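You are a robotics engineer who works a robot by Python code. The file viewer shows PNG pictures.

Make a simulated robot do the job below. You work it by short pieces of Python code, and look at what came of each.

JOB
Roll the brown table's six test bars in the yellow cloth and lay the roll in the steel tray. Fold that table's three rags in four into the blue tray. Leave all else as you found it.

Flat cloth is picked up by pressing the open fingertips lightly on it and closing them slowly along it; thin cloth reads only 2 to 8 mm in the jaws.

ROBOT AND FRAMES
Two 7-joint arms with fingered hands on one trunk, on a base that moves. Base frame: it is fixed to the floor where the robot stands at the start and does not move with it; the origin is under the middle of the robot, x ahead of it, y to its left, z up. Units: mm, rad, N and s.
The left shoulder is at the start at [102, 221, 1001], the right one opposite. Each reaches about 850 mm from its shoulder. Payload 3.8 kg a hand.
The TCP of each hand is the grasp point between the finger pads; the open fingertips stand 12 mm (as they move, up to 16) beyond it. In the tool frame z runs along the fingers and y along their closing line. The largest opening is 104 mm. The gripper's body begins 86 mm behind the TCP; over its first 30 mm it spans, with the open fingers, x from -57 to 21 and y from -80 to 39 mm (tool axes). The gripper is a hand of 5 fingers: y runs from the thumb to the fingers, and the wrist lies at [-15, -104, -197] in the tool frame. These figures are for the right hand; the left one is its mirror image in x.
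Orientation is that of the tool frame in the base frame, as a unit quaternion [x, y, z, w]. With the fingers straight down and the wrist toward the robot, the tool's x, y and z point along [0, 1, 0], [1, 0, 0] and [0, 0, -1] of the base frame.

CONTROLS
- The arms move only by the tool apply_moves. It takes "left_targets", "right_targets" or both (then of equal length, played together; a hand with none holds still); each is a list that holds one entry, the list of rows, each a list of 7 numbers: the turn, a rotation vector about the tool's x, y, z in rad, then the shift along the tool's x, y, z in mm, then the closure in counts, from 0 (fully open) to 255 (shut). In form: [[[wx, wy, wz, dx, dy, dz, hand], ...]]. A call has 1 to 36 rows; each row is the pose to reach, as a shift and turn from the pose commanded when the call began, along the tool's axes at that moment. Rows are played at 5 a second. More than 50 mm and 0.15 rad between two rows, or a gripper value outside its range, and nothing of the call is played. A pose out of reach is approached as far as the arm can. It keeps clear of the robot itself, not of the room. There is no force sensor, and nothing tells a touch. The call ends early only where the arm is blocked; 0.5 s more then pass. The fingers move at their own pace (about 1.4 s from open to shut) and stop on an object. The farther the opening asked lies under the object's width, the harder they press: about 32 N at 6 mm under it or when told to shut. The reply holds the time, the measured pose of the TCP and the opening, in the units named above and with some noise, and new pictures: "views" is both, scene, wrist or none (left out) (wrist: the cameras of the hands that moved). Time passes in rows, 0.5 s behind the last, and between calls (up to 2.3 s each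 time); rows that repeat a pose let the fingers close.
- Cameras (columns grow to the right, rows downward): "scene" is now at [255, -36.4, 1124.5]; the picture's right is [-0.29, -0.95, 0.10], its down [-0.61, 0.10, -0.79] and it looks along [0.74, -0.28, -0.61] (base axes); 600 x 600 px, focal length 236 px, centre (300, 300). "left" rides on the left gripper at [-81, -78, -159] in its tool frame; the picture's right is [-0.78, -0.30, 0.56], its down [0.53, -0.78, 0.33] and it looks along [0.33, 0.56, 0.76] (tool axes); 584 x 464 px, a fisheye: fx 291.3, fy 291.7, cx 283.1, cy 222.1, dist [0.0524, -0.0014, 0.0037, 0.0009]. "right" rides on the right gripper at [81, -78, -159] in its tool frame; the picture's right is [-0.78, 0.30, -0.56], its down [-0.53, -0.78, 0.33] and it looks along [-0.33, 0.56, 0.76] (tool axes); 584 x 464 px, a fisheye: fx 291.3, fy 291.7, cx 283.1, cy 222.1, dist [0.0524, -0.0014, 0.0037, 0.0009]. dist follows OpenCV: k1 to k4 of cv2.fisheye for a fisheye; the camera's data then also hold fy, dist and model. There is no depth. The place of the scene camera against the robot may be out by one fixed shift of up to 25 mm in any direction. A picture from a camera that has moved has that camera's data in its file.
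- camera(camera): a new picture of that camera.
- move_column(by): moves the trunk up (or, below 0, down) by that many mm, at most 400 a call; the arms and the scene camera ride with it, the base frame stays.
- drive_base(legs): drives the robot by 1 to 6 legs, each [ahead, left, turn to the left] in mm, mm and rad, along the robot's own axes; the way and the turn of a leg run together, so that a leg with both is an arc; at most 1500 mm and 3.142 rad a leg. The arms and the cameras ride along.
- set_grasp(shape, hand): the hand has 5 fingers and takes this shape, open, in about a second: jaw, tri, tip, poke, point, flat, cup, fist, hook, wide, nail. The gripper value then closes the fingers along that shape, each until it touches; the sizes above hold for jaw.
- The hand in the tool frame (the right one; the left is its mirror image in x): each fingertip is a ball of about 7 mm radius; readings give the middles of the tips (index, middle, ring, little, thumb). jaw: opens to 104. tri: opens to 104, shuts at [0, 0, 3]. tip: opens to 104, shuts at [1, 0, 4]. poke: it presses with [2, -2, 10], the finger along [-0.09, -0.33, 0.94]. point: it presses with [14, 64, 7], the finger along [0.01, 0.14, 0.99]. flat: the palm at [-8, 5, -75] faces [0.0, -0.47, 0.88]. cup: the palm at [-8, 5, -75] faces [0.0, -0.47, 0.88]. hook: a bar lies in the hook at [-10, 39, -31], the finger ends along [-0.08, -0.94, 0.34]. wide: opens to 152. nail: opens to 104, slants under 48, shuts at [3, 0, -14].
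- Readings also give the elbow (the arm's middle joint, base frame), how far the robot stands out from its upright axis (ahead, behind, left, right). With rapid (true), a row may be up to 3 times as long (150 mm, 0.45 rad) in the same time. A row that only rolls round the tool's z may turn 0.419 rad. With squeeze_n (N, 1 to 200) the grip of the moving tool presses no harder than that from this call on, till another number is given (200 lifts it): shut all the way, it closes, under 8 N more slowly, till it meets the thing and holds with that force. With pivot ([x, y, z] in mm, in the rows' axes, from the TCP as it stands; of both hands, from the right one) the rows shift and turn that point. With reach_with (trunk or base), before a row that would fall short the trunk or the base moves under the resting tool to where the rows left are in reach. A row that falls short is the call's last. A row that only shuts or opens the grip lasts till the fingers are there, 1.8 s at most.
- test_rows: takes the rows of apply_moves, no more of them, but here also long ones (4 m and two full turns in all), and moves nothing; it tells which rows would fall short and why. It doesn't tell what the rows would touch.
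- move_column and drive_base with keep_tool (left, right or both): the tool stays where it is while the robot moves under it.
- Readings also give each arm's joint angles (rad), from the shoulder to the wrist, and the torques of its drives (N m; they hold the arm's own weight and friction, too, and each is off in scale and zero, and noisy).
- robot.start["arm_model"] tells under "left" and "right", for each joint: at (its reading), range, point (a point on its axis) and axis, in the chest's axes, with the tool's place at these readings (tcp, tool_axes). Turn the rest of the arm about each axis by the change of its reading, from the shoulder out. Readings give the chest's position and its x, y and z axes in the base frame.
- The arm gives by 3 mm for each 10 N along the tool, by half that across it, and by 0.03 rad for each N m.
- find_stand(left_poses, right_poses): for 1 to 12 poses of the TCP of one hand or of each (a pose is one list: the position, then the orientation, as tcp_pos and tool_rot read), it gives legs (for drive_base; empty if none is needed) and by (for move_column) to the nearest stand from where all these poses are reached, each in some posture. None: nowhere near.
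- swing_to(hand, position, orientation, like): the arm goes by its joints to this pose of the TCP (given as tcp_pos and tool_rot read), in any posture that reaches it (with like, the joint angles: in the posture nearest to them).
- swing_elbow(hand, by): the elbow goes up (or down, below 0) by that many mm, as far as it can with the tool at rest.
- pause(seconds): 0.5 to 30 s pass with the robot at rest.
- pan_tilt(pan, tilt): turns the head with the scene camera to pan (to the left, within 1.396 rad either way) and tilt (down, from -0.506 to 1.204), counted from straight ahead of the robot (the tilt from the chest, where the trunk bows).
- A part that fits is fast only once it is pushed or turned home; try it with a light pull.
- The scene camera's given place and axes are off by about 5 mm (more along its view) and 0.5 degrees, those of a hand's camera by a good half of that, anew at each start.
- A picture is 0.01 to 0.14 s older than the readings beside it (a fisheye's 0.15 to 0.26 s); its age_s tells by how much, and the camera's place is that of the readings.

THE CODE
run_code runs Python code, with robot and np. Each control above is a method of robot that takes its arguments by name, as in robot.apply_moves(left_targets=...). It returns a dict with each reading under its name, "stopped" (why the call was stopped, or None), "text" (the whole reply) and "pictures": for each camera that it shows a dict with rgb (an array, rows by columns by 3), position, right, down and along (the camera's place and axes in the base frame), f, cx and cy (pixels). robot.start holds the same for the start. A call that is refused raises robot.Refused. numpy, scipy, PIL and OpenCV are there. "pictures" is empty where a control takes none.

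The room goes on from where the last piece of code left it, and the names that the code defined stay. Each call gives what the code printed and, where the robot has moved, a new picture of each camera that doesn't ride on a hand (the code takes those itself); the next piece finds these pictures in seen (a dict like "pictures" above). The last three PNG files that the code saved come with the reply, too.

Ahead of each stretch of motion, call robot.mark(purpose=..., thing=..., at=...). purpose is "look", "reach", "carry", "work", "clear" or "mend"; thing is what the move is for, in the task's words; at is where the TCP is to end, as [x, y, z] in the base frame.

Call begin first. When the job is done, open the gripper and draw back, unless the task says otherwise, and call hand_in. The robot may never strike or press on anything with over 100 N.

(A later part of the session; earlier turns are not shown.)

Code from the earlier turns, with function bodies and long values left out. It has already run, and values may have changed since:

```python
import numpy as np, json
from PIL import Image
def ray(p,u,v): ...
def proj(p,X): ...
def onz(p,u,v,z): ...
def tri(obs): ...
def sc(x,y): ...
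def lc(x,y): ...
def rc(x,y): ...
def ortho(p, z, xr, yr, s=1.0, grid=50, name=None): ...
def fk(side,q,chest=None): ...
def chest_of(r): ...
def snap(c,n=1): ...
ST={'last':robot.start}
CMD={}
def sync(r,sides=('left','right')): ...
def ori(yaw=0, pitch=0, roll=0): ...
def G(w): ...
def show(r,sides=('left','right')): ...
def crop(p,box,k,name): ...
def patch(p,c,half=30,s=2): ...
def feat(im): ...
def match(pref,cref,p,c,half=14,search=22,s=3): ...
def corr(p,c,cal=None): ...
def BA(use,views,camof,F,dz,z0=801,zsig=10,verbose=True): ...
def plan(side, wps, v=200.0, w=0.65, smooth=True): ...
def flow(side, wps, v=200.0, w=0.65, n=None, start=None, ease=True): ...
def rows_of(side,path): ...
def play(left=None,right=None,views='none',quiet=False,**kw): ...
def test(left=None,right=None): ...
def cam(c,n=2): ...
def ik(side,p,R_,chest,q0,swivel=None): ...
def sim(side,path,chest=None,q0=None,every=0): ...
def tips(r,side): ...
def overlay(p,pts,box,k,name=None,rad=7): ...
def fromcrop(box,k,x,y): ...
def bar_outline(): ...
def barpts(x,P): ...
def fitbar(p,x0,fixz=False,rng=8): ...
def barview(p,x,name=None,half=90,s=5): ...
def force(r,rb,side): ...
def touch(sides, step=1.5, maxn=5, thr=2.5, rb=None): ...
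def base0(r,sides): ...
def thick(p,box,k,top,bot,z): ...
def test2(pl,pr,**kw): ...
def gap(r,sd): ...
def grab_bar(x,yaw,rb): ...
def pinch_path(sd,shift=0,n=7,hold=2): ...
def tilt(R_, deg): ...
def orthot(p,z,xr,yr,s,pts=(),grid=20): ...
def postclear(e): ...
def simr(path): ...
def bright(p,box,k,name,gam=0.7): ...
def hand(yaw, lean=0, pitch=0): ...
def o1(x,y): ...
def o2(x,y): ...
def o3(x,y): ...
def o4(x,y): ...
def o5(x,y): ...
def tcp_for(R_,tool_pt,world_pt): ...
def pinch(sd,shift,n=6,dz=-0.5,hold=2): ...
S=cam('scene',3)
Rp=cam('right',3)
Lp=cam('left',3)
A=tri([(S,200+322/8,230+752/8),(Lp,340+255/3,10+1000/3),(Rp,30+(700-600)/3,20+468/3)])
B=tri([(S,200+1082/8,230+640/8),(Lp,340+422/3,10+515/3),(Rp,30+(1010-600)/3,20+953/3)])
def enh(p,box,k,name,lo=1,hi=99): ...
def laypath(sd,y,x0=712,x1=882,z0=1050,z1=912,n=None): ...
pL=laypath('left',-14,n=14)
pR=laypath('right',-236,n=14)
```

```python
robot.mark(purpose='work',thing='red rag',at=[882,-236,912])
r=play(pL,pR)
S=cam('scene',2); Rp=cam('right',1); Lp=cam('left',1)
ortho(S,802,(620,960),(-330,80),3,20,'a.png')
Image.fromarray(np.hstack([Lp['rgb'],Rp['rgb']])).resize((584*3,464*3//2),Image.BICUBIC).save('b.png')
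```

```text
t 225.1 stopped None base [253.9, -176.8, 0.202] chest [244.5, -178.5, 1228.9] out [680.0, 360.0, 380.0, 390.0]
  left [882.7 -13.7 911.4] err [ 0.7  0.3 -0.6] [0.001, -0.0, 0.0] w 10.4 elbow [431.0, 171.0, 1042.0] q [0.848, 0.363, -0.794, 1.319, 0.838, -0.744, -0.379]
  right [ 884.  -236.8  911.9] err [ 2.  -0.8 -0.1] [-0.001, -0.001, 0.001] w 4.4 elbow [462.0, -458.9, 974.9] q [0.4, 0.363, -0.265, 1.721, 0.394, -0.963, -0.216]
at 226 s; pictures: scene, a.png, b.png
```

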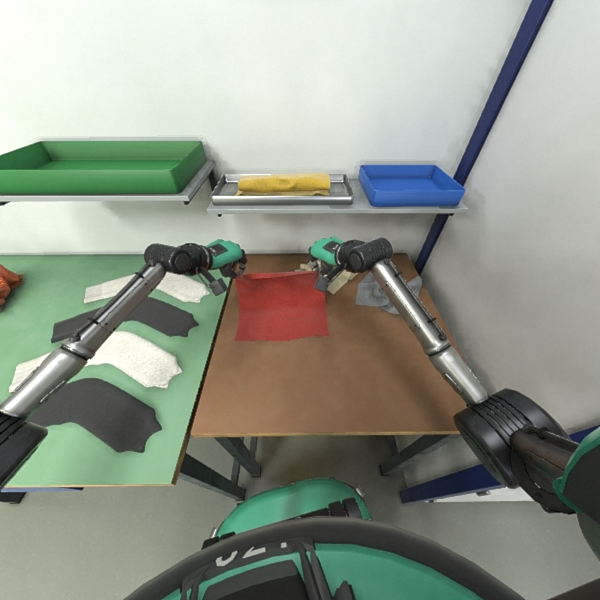

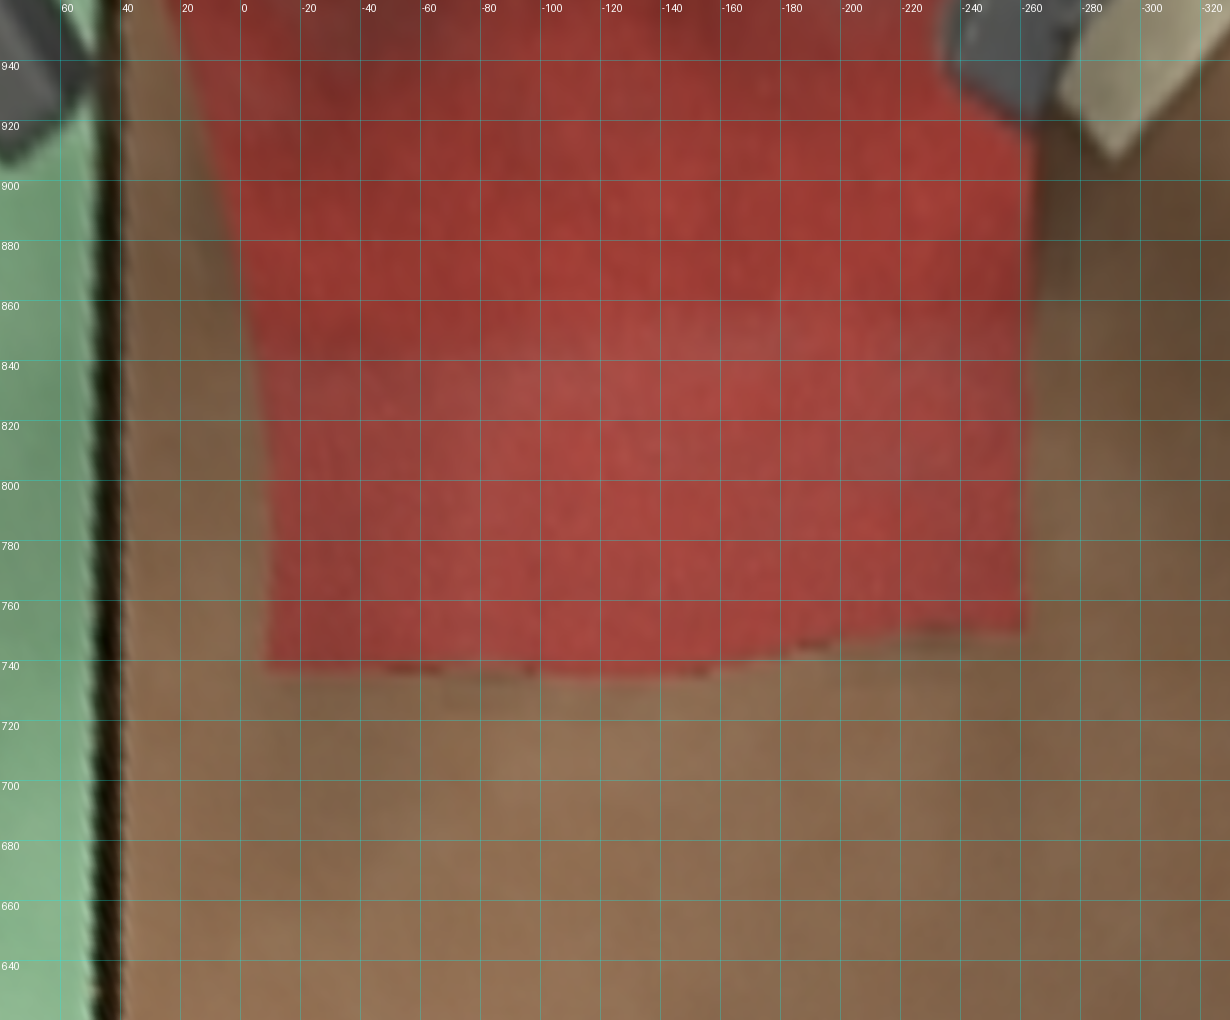

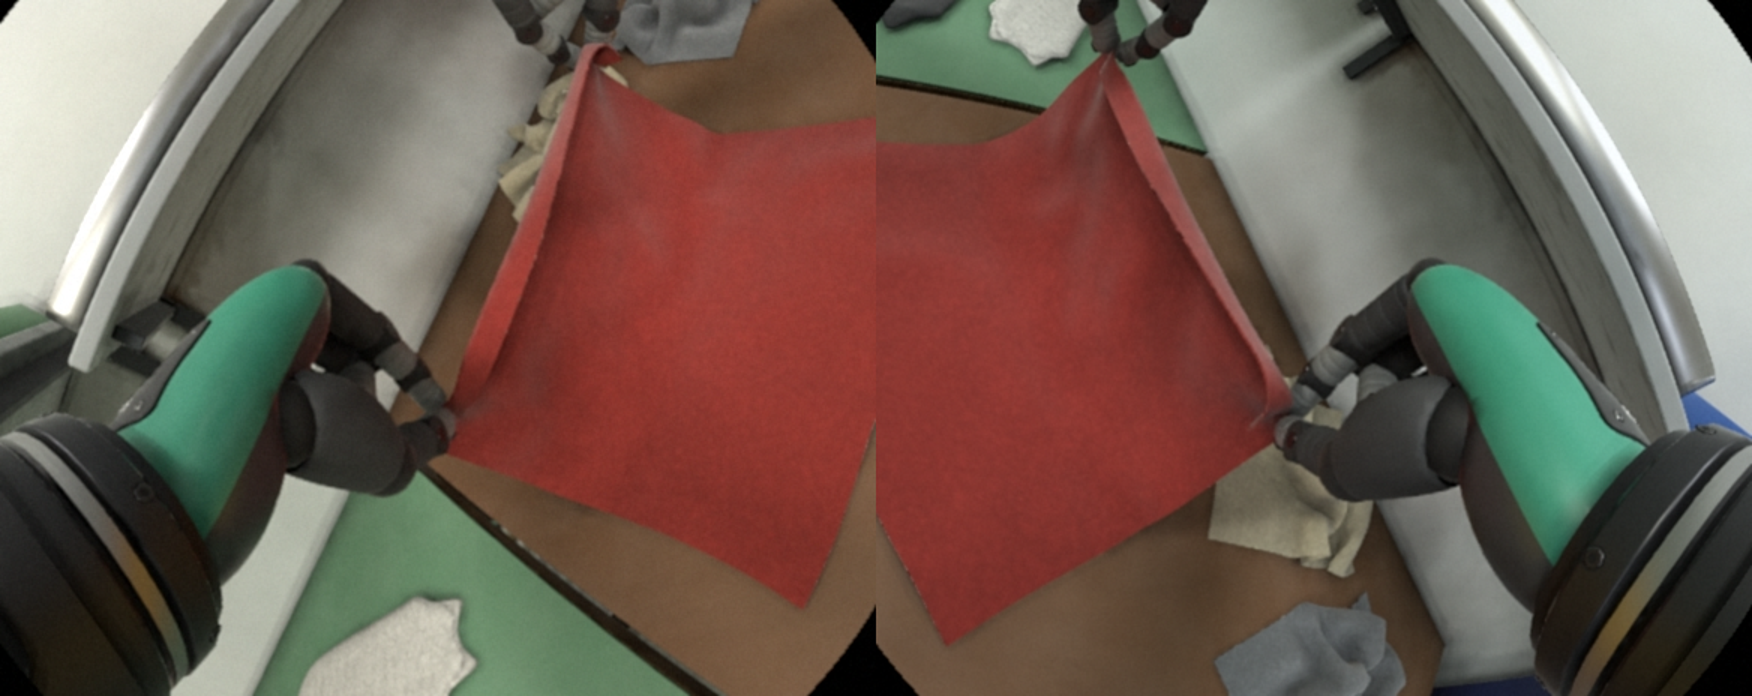

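```python
def foldback(sd,x,y,z,yaw):
    p0=CMD[sd][0]
    return flow(sd,[dict(p=[x+85,(p0[1]+y)/2,903],R=tilt(hand(yaw,0),14)),dict(p=[x+30,y,862],R=tilt(hand(yaw,0),6)),dict(p=[x-7,y,z+12],R=hand(yaw,0)),dict(p=[x,y,z],t=0.4)],v=110,n=11)
pL=foldback('left',753,-20,816,-45); pR=foldback('right',768,-241.5,814,42)
print(len(pL),len(pR)); sim('left',pL); simr(pR)
robot.mark(purpose='work',thing='red rag',at=[768,-241,814])
r=play(pL,pR); RB=base0(r,('left','right'))
S=cam('scene',2); Rp=cam('right',2); Lp=cam('left',2)
ortho(S,804,(660,940),(-330,80),3,20,'a.png')
Image.fromarray(np.hstack([Lp['rgb'],Rp['rgb']])).resize((584*3,464*3//2),Image.BICUBIC).save('b.png')
Image.fromarray(np.hstack([orthot(Lp,803,(700,900),(-140,40),4,tips(r,'left')[[0,4]]),orthot(Rp,803,(700,900),(-300,-120),4,tips(r,'right')[[0,4]])])).save('c.png')
```

```text
11 11
left end elbow [ 388.3  196.7 1023.3] wrist [ 689.7   64.4 1013.2] q [0.71, 0.49, -0.87, 1.48, 1.0, -0.99, -0.37] worst 0.1 min-y elbow [ 426.9  179.1 1044.1]
post clearance of the elbow centre 139 at [ 412.5 -485.   963.2] end elbow [ 415.7 -480.8  962.7] q [0.21, 0.41, -0.28, 1.79, 0.57, -1.17, -0.2] err 0.1
t 229.1 stopped None base [253.9, -176.8, 0.202] chest [244.2, -178.8, 1229.7] out [580.0, 360.0, 420.0, 400.0]
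  left [753.5 -20.1 816. ] err [ 0.5 -0.1  0. ] [-0.003, -0.003, -0.002] w 7.4 elbow [388.0, 196.1, 1023.0] q [0.703, 0.489, -0.86, 1.475, 1.0, -0.993, -0.377]
  right [ 769.7 -242.1  814.1] err [ 1.7 -0.6  0.1] [0.002, -0.005, 0.005] w 3.6 elbow [415.1, -478.1, 963.0] q [0.213, 0.4, -0.272, 1.784, 0.555, -1.169, -0.201]
at 229 s; pictures: scene, a.png, b.png, c.png
```

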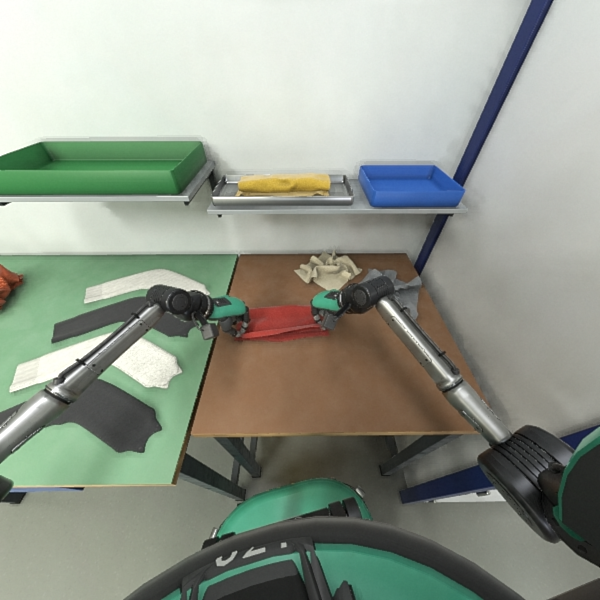

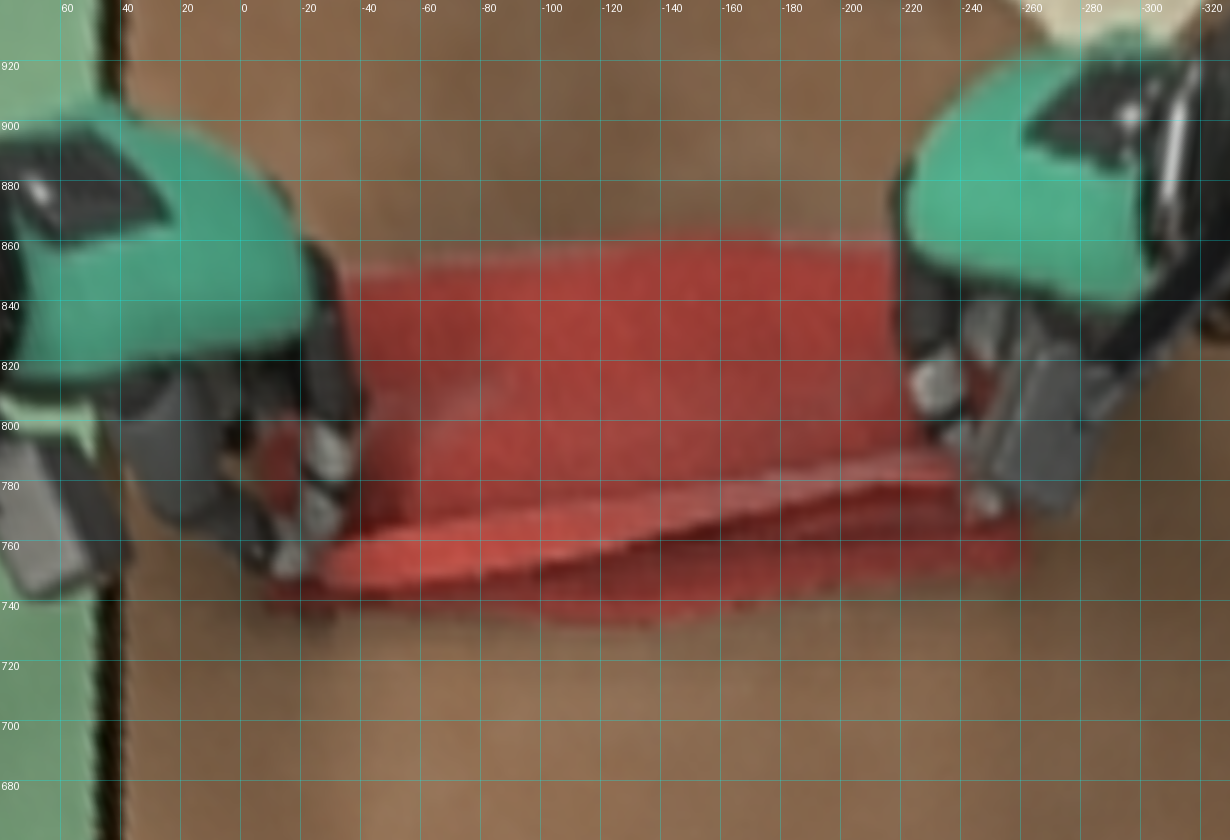

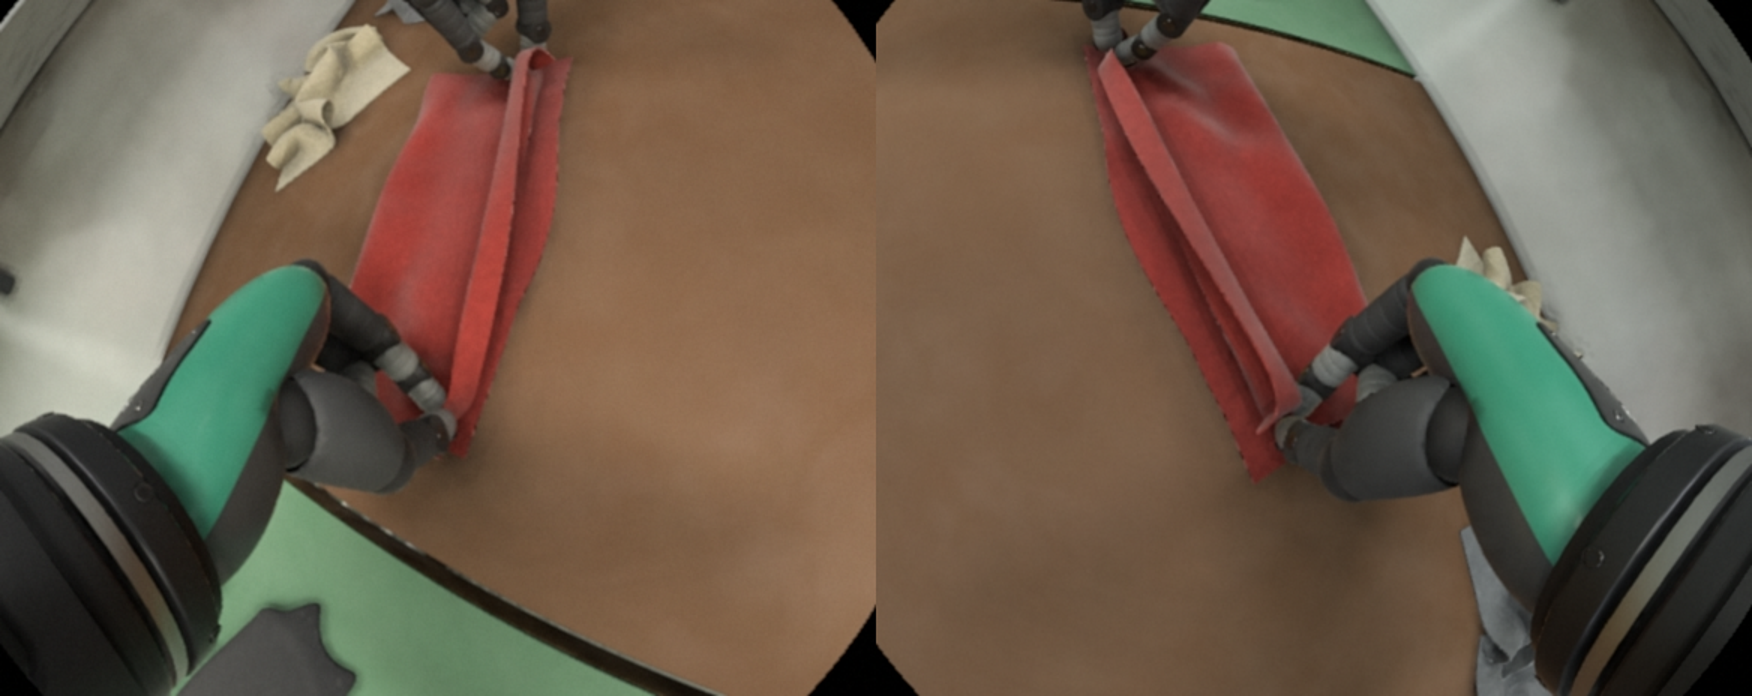

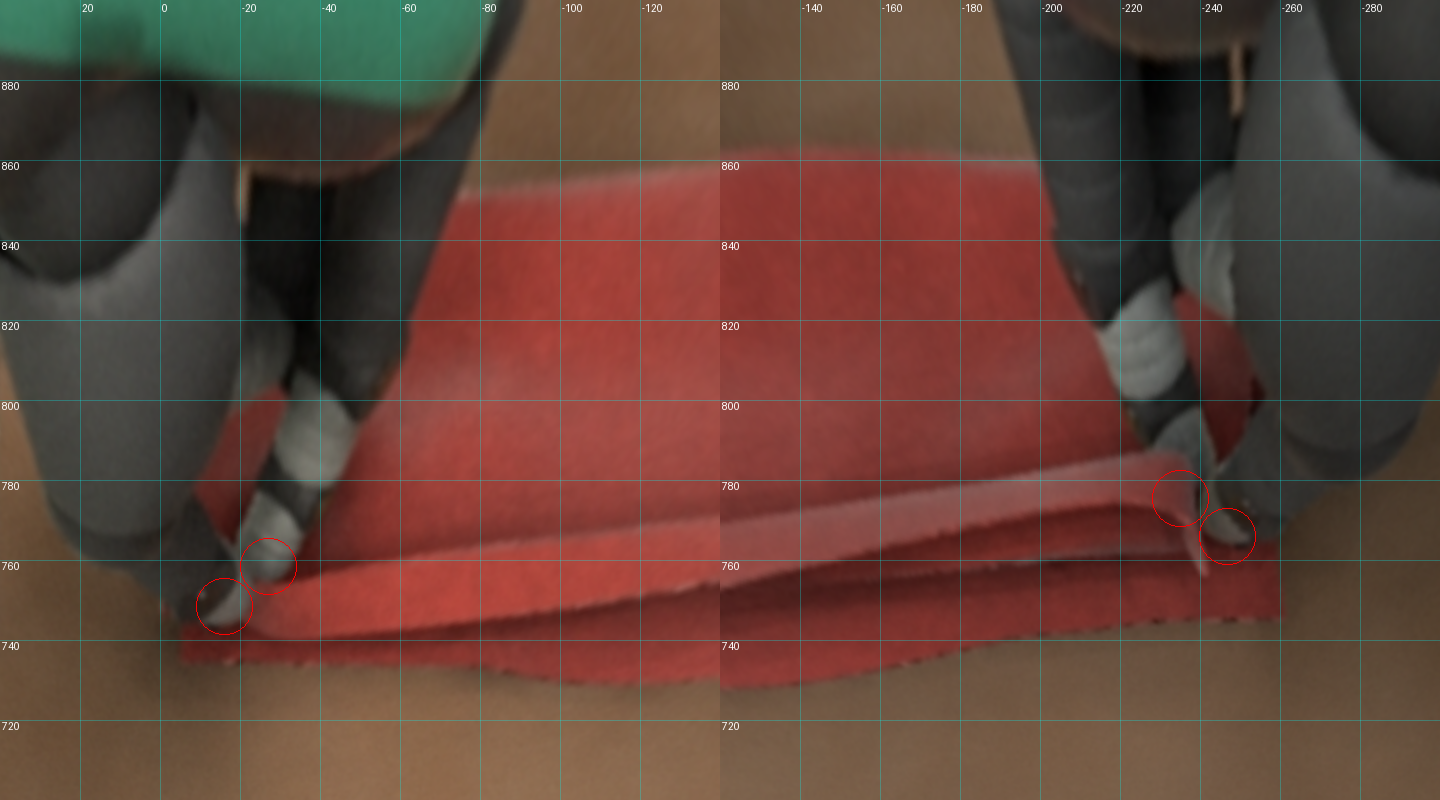

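```python
Rp=cam('right',4); Lp=cam('left',4)
enh(Lp,(290,10,410,130),9,'a.png'); enh(Rp,(120,10,240,130),9,'b.png'); enh(Rp,(190,200,330,340),8,'c.png')
```

```text
at 229 s; pictures: a.png, b.png, c.png
```

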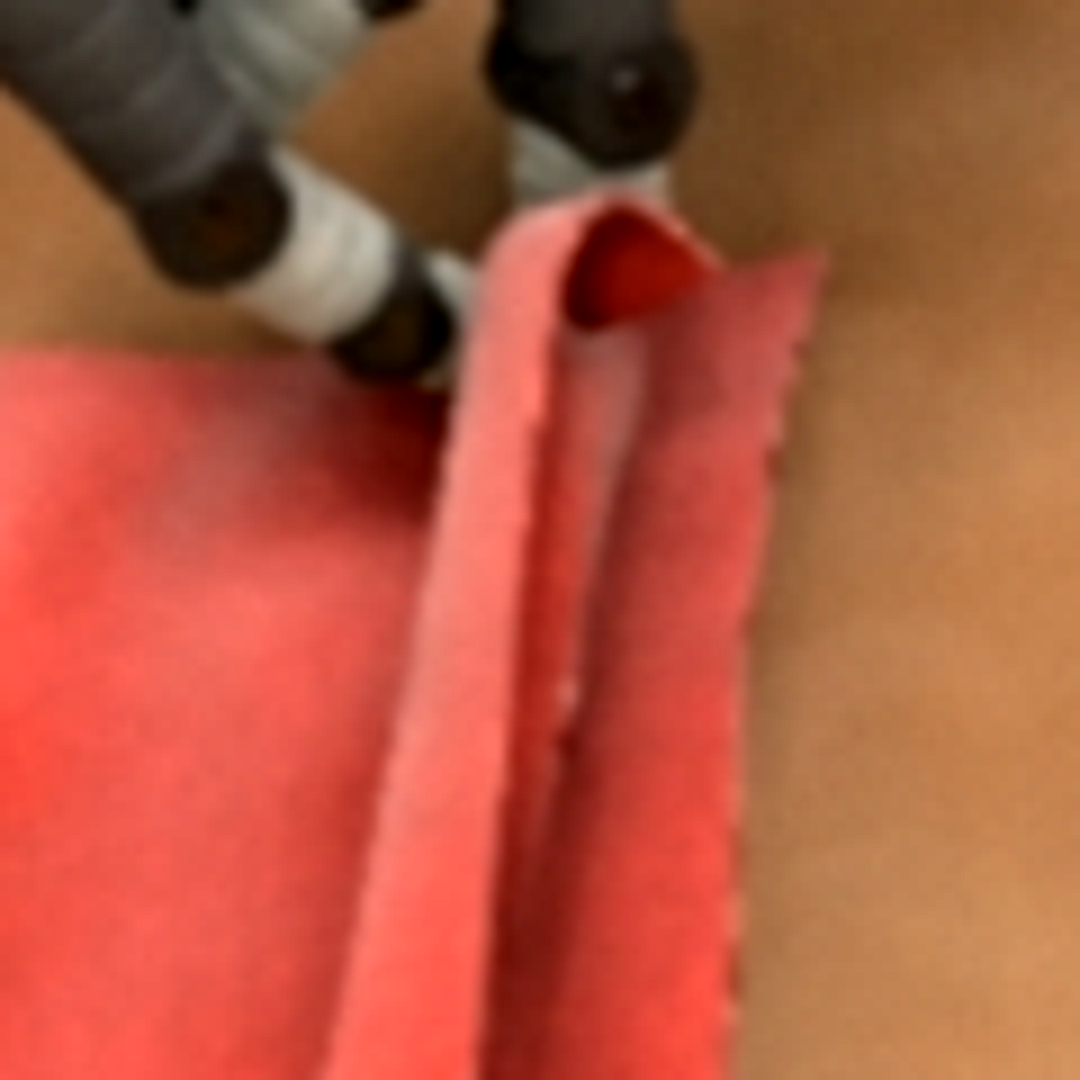

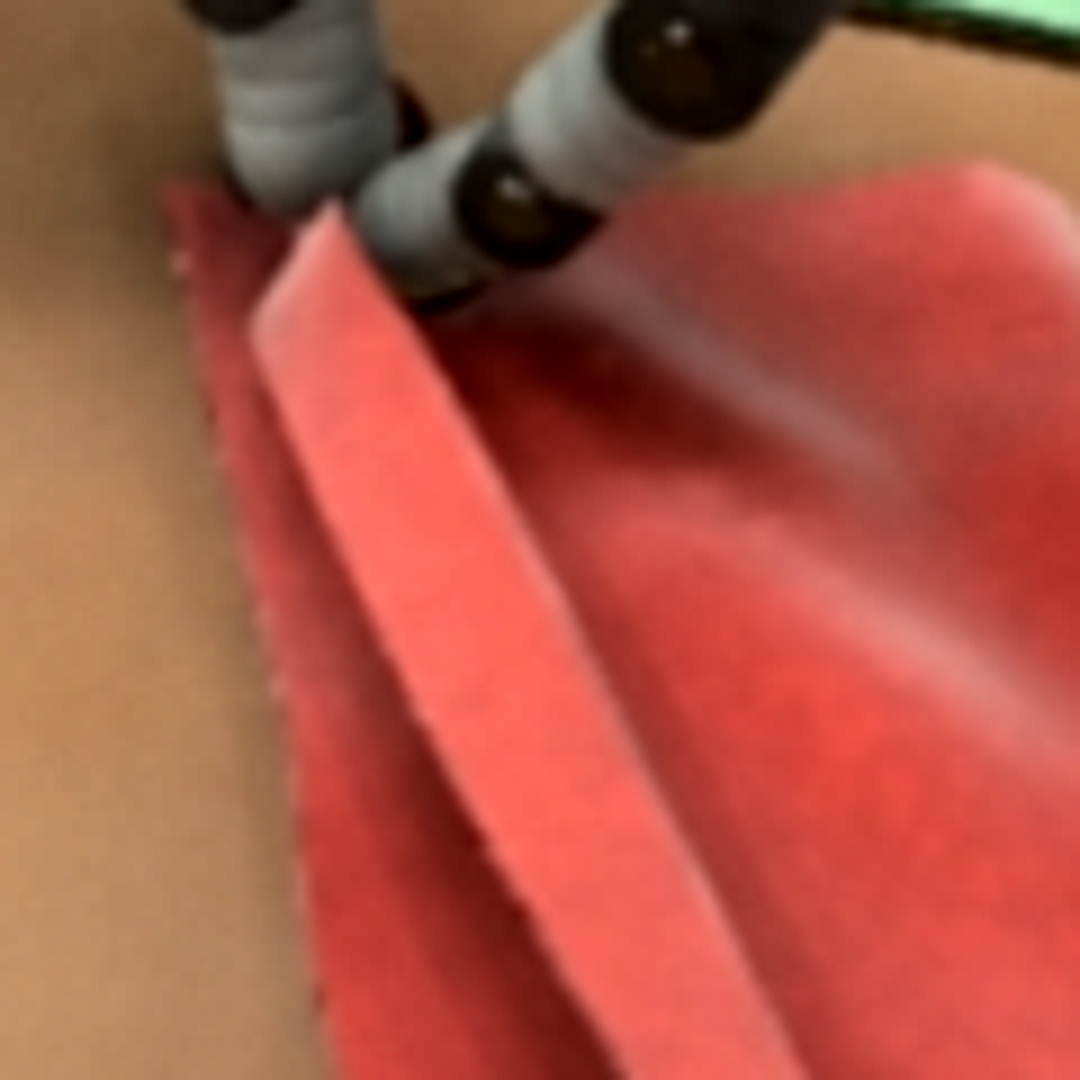

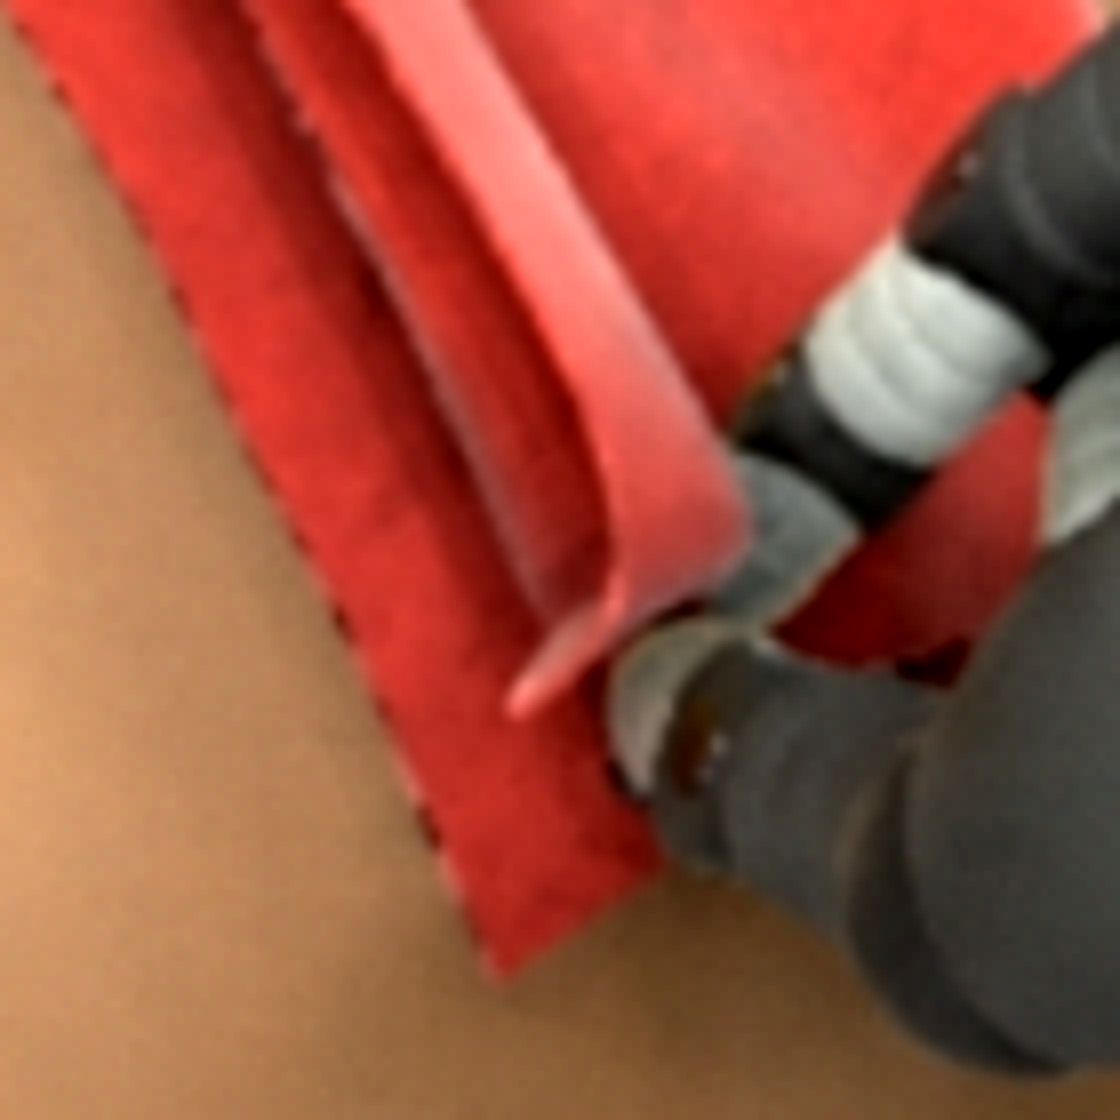

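```python
def letgo(sd,back=20,up=5,w=32,n=3):
    p,R_,g=CMD[sd]; d=R_.apply([0,1,0]); d[2]=0; d/=np.linalg.norm(d)
    return plan(sd,[dict(p=p-d*back+[0,0,up],g=G(w),n=n)])
robot.mark(purpose='clear',thing='red rag',at=[810,-150,880])
pL=letgo('left'); pR=letgo('right')
pL+=flow('left',[dict(p=pL[-1][0]+[-3,3,22])],start=pL[-1],n=3)
pR+=flow('right',[dict(p=pR[-1][0]+[0,0,25]),dict(p=[815,-160,880],R=hand(70,8))],start=pR[-1],v=150)
simr(pR)
r=play(pL,pR)
S=cam('scene',2); Rp=cam('right',2); Lp=cam('left',2)
ortho(S,804,(660,940),(-330,80),3,20,'a.png')
Image.fromarray(np.hstack([Lp['rgb'],Rp['rgb']])).resize((584*3,464*3//2),Image.BICUBIC).save('b.png')
Image.fromarray(np.hstack([orthot(Lp,803,(700,900),(-140,40),4,tips(r,'left')[[0,4]]),orthot(Rp,803,(700,900),(-140,40),4,tips(r,'right')[[0,4]])])).save('c.png')
```

```text
post clearance of the elbow centre 125 at [ 423.1 -497.   972.5] end elbow [ 505.  -436.7  999.2] q [0.6, 0.34, -0.46, 1.55, 0.77, -1.27, -0.61] err 0.0
t 231.3 stopped None base [253.9, -176.8, 0.202] chest [243.9, -179.3, 1229.7] out [610.0, 360.0, 440.0, 380.0]
  left [736.2  -2.9 842.7] err [ 0.3 -0.  -0.3] [-0.001, -0.003, -0.002] w 31.0 elbow [373.0, 217.0, 1030.0] q [0.684, 0.578, -0.824, 1.604, 1.028, -1.044, -0.344]
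  right [ 816.3 -160.9  879.9] err [ 1.3 -0.9 -0.1] [0.002, 0.001, 0.002] w 33.2 elbow [506.0, -437.2, 1000.1] q [0.6, 0.337, -0.468, 1.55, 0.773, -1.274, -0.609]
at 231 s; pictures: scene, a.png, b.png, c.png
```

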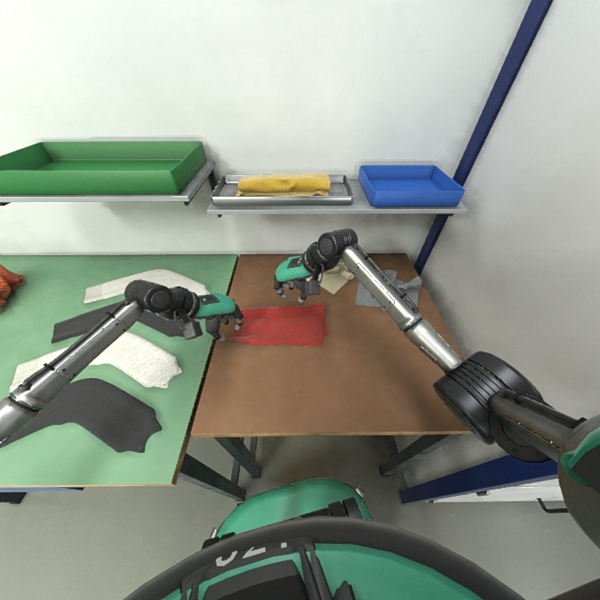

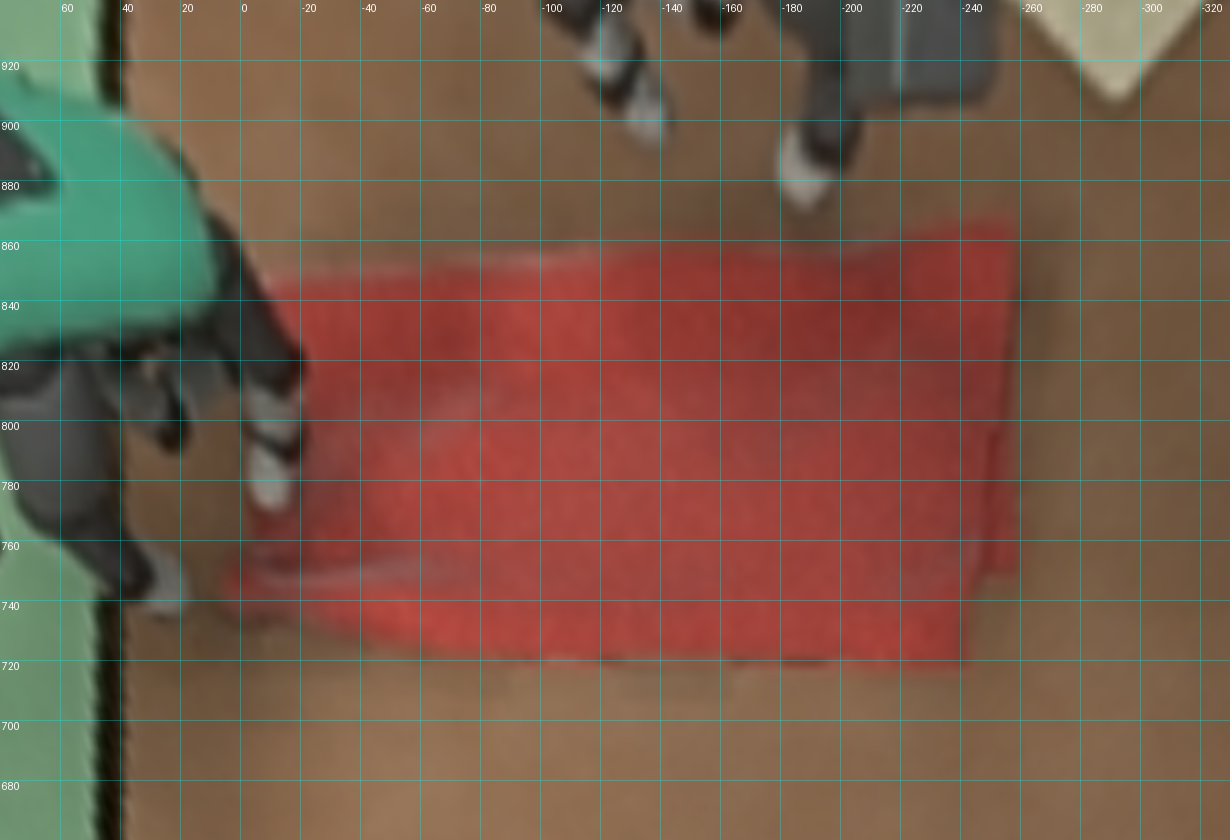

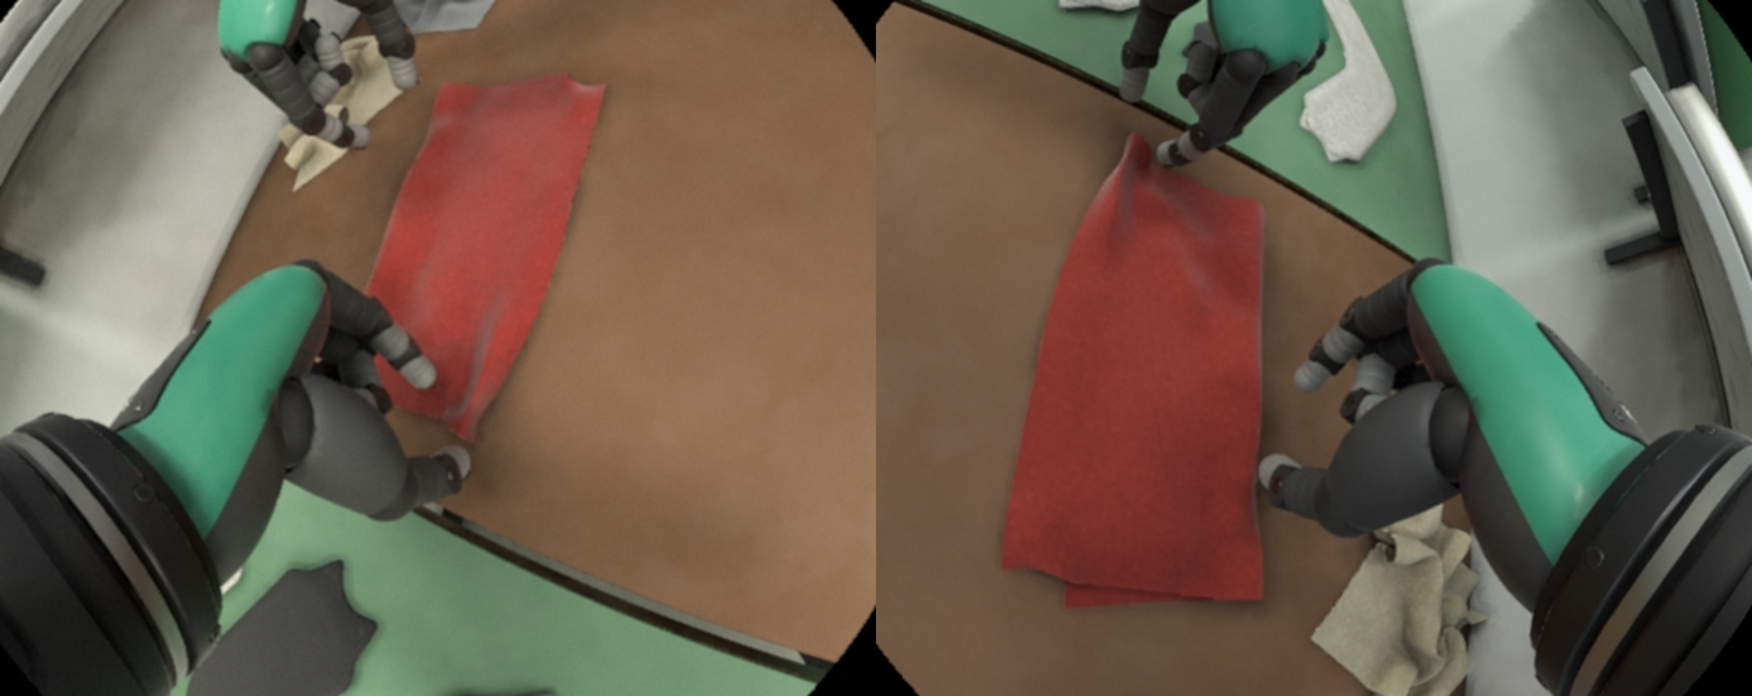

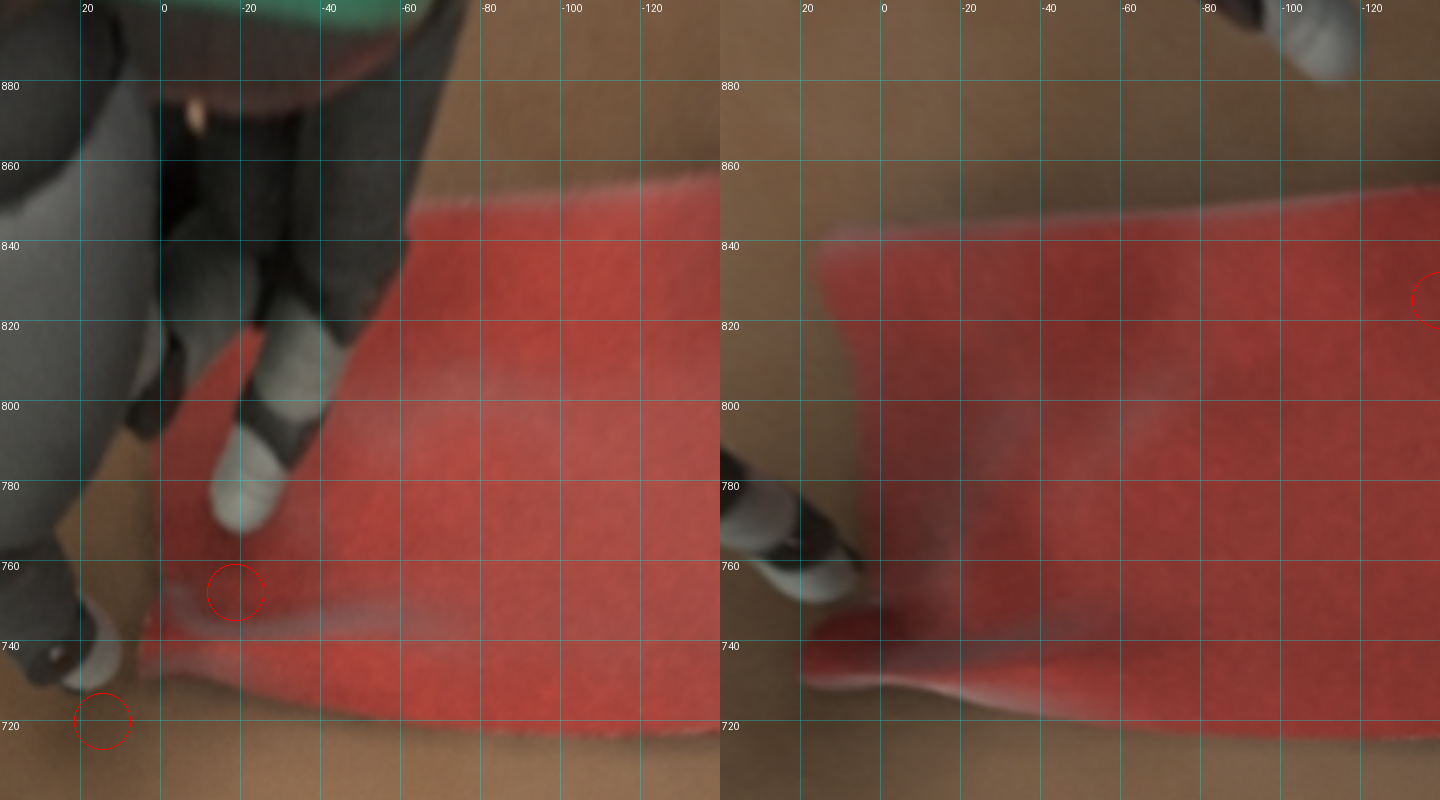

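```python
def updown(sd,zc):
    return plan(sd,[dict(p=[CMD[sd][0][0],CMD[sd][0][1],zc],n=2)])
robot.mark(purpose='mend',thing='red rag',at=[726,-228,806])
pR=flow('right',[dict(p=[745,-215,850],R=hand(60,0,-0.5),g=G(26)),dict(p=[726,-228,814],t=0.5)],v=160); simr(pR)
r=play(right=pR); rb=base0(r,('right',)); print(tips(r,'right')[[0,4]])
Rp=cam('right',2)
Image.fromarray(orthot(Rp,801,(680,800),(-300,-160),6,tips(r,'right')[[0,4]],10)).save('a.png')
```

```text
post clearance of the elbow centre 122 at [ 413.4 -502.   971. ] end elbow [ 413.4 -502.   971. ] q [0.2, 0.49, -0.33, 1.83, 0.79, -1.19, -0.45] err 0.0
t 232.9 stopped None base [253.9, -176.7, 0.202] chest [244.4, -178.7, 1229.5] out [570.0, 360.0, 440.0, 420.0]
  right [ 728.  -229.1  812.8] err [ 2.  -1.1 -1.2] [-0.0, -0.0, 0.002] w 23.8 elbow [412.2, -498.9, 969.0] q [0.192, 0.478, -0.316, 1.831, 0.782, -1.201, -0.464]
[[ 737.9 -211.9  807.3]
 [ 717.3 -247.8  809.9]]
at 233 s; pictures: scene, a.png
```

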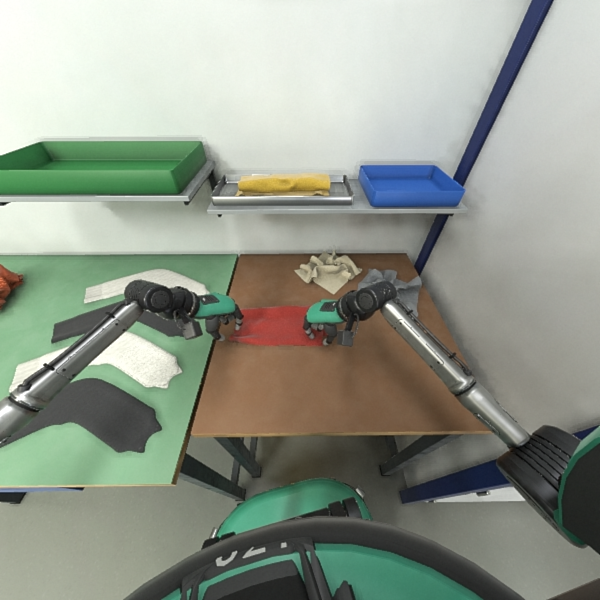

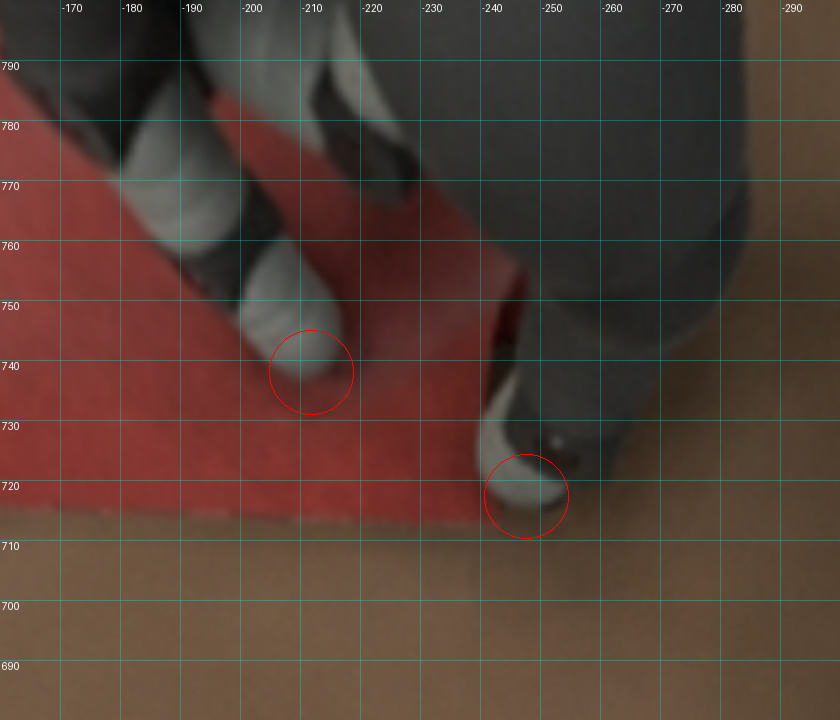

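```python
r=play(right=plan('right',[dict(p=[724.5,-220,811],n=1),dict(p=[724.5,-220,806.5],n=2)]),quiet=True)
res=touch('right',rb=rb,thr=3,maxn=2); print(tips(ST['last'],'right')[[0,4]])
r=play(right=pinch('right',3,n=5,dz=0,hold=2),squeeze_n=12); print(r['right_fingertips'][0],r['right_fingertips'][4])
P0=CMD['right'][0].copy()
r=play(right=flow('right',[dict(p=P0+[8,-3,22]),dict(p=P0+[40,-12,62]),dict(p=P0+[85,-18,88])],v=120))
S=cam('scene',2); Rp=cam('right',2); Lp=cam('left',2)
ortho(S,804,(660,940),(-330,80),3,20,'a.png')
Image.fromarray(np.hstack([Lp['rgb'],Rp['rgb']])).resize((584*3,464*3//2),Image.BICUBIC).save('b.png')
```

```text
right z 806.5 F 7.1 +- 0.6 give 4.1 -> 8.3
[[ 736.4 -202.8  806.2]
 [ 715.8 -238.2  806.3]]
t 236.1 stopped None base [253.9, -176.7, 0.202] chest [243.8, -178.8, 1229.5] out [570.0, 360.0, 440.0, 420.0]
  right [ 727.6 -217.8  808.1] err [ 1.6 -0.4  1.6] [-0.001, -0.002, 0.002] w 8.0 elbow [413.9, -492.0, 967.0] q [0.204, 0.457, -0.34, 1.812, 0.756, -1.187, -0.457]
[2.5, 4.6, 2.0] [0.2, -8.9, 1.8]
t 237.8 stopped None base [253.9, -176.7, 0.202] chest [244.8, -178.4, 1229.4] out [600.0, 360.0, 440.0, 420.0]
  right [ 812.1 -236.3  894.2] err [ 1.1 -0.9 -0.3] [0.001, -0.001, 0.0] w 8.0 elbow [492.1, -477.0, 1001.1] q [0.527, 0.456, -0.309, 1.628, 0.885, -1.37, -0.499]
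at 240 s; pictures: scene, a.png, b.png
```

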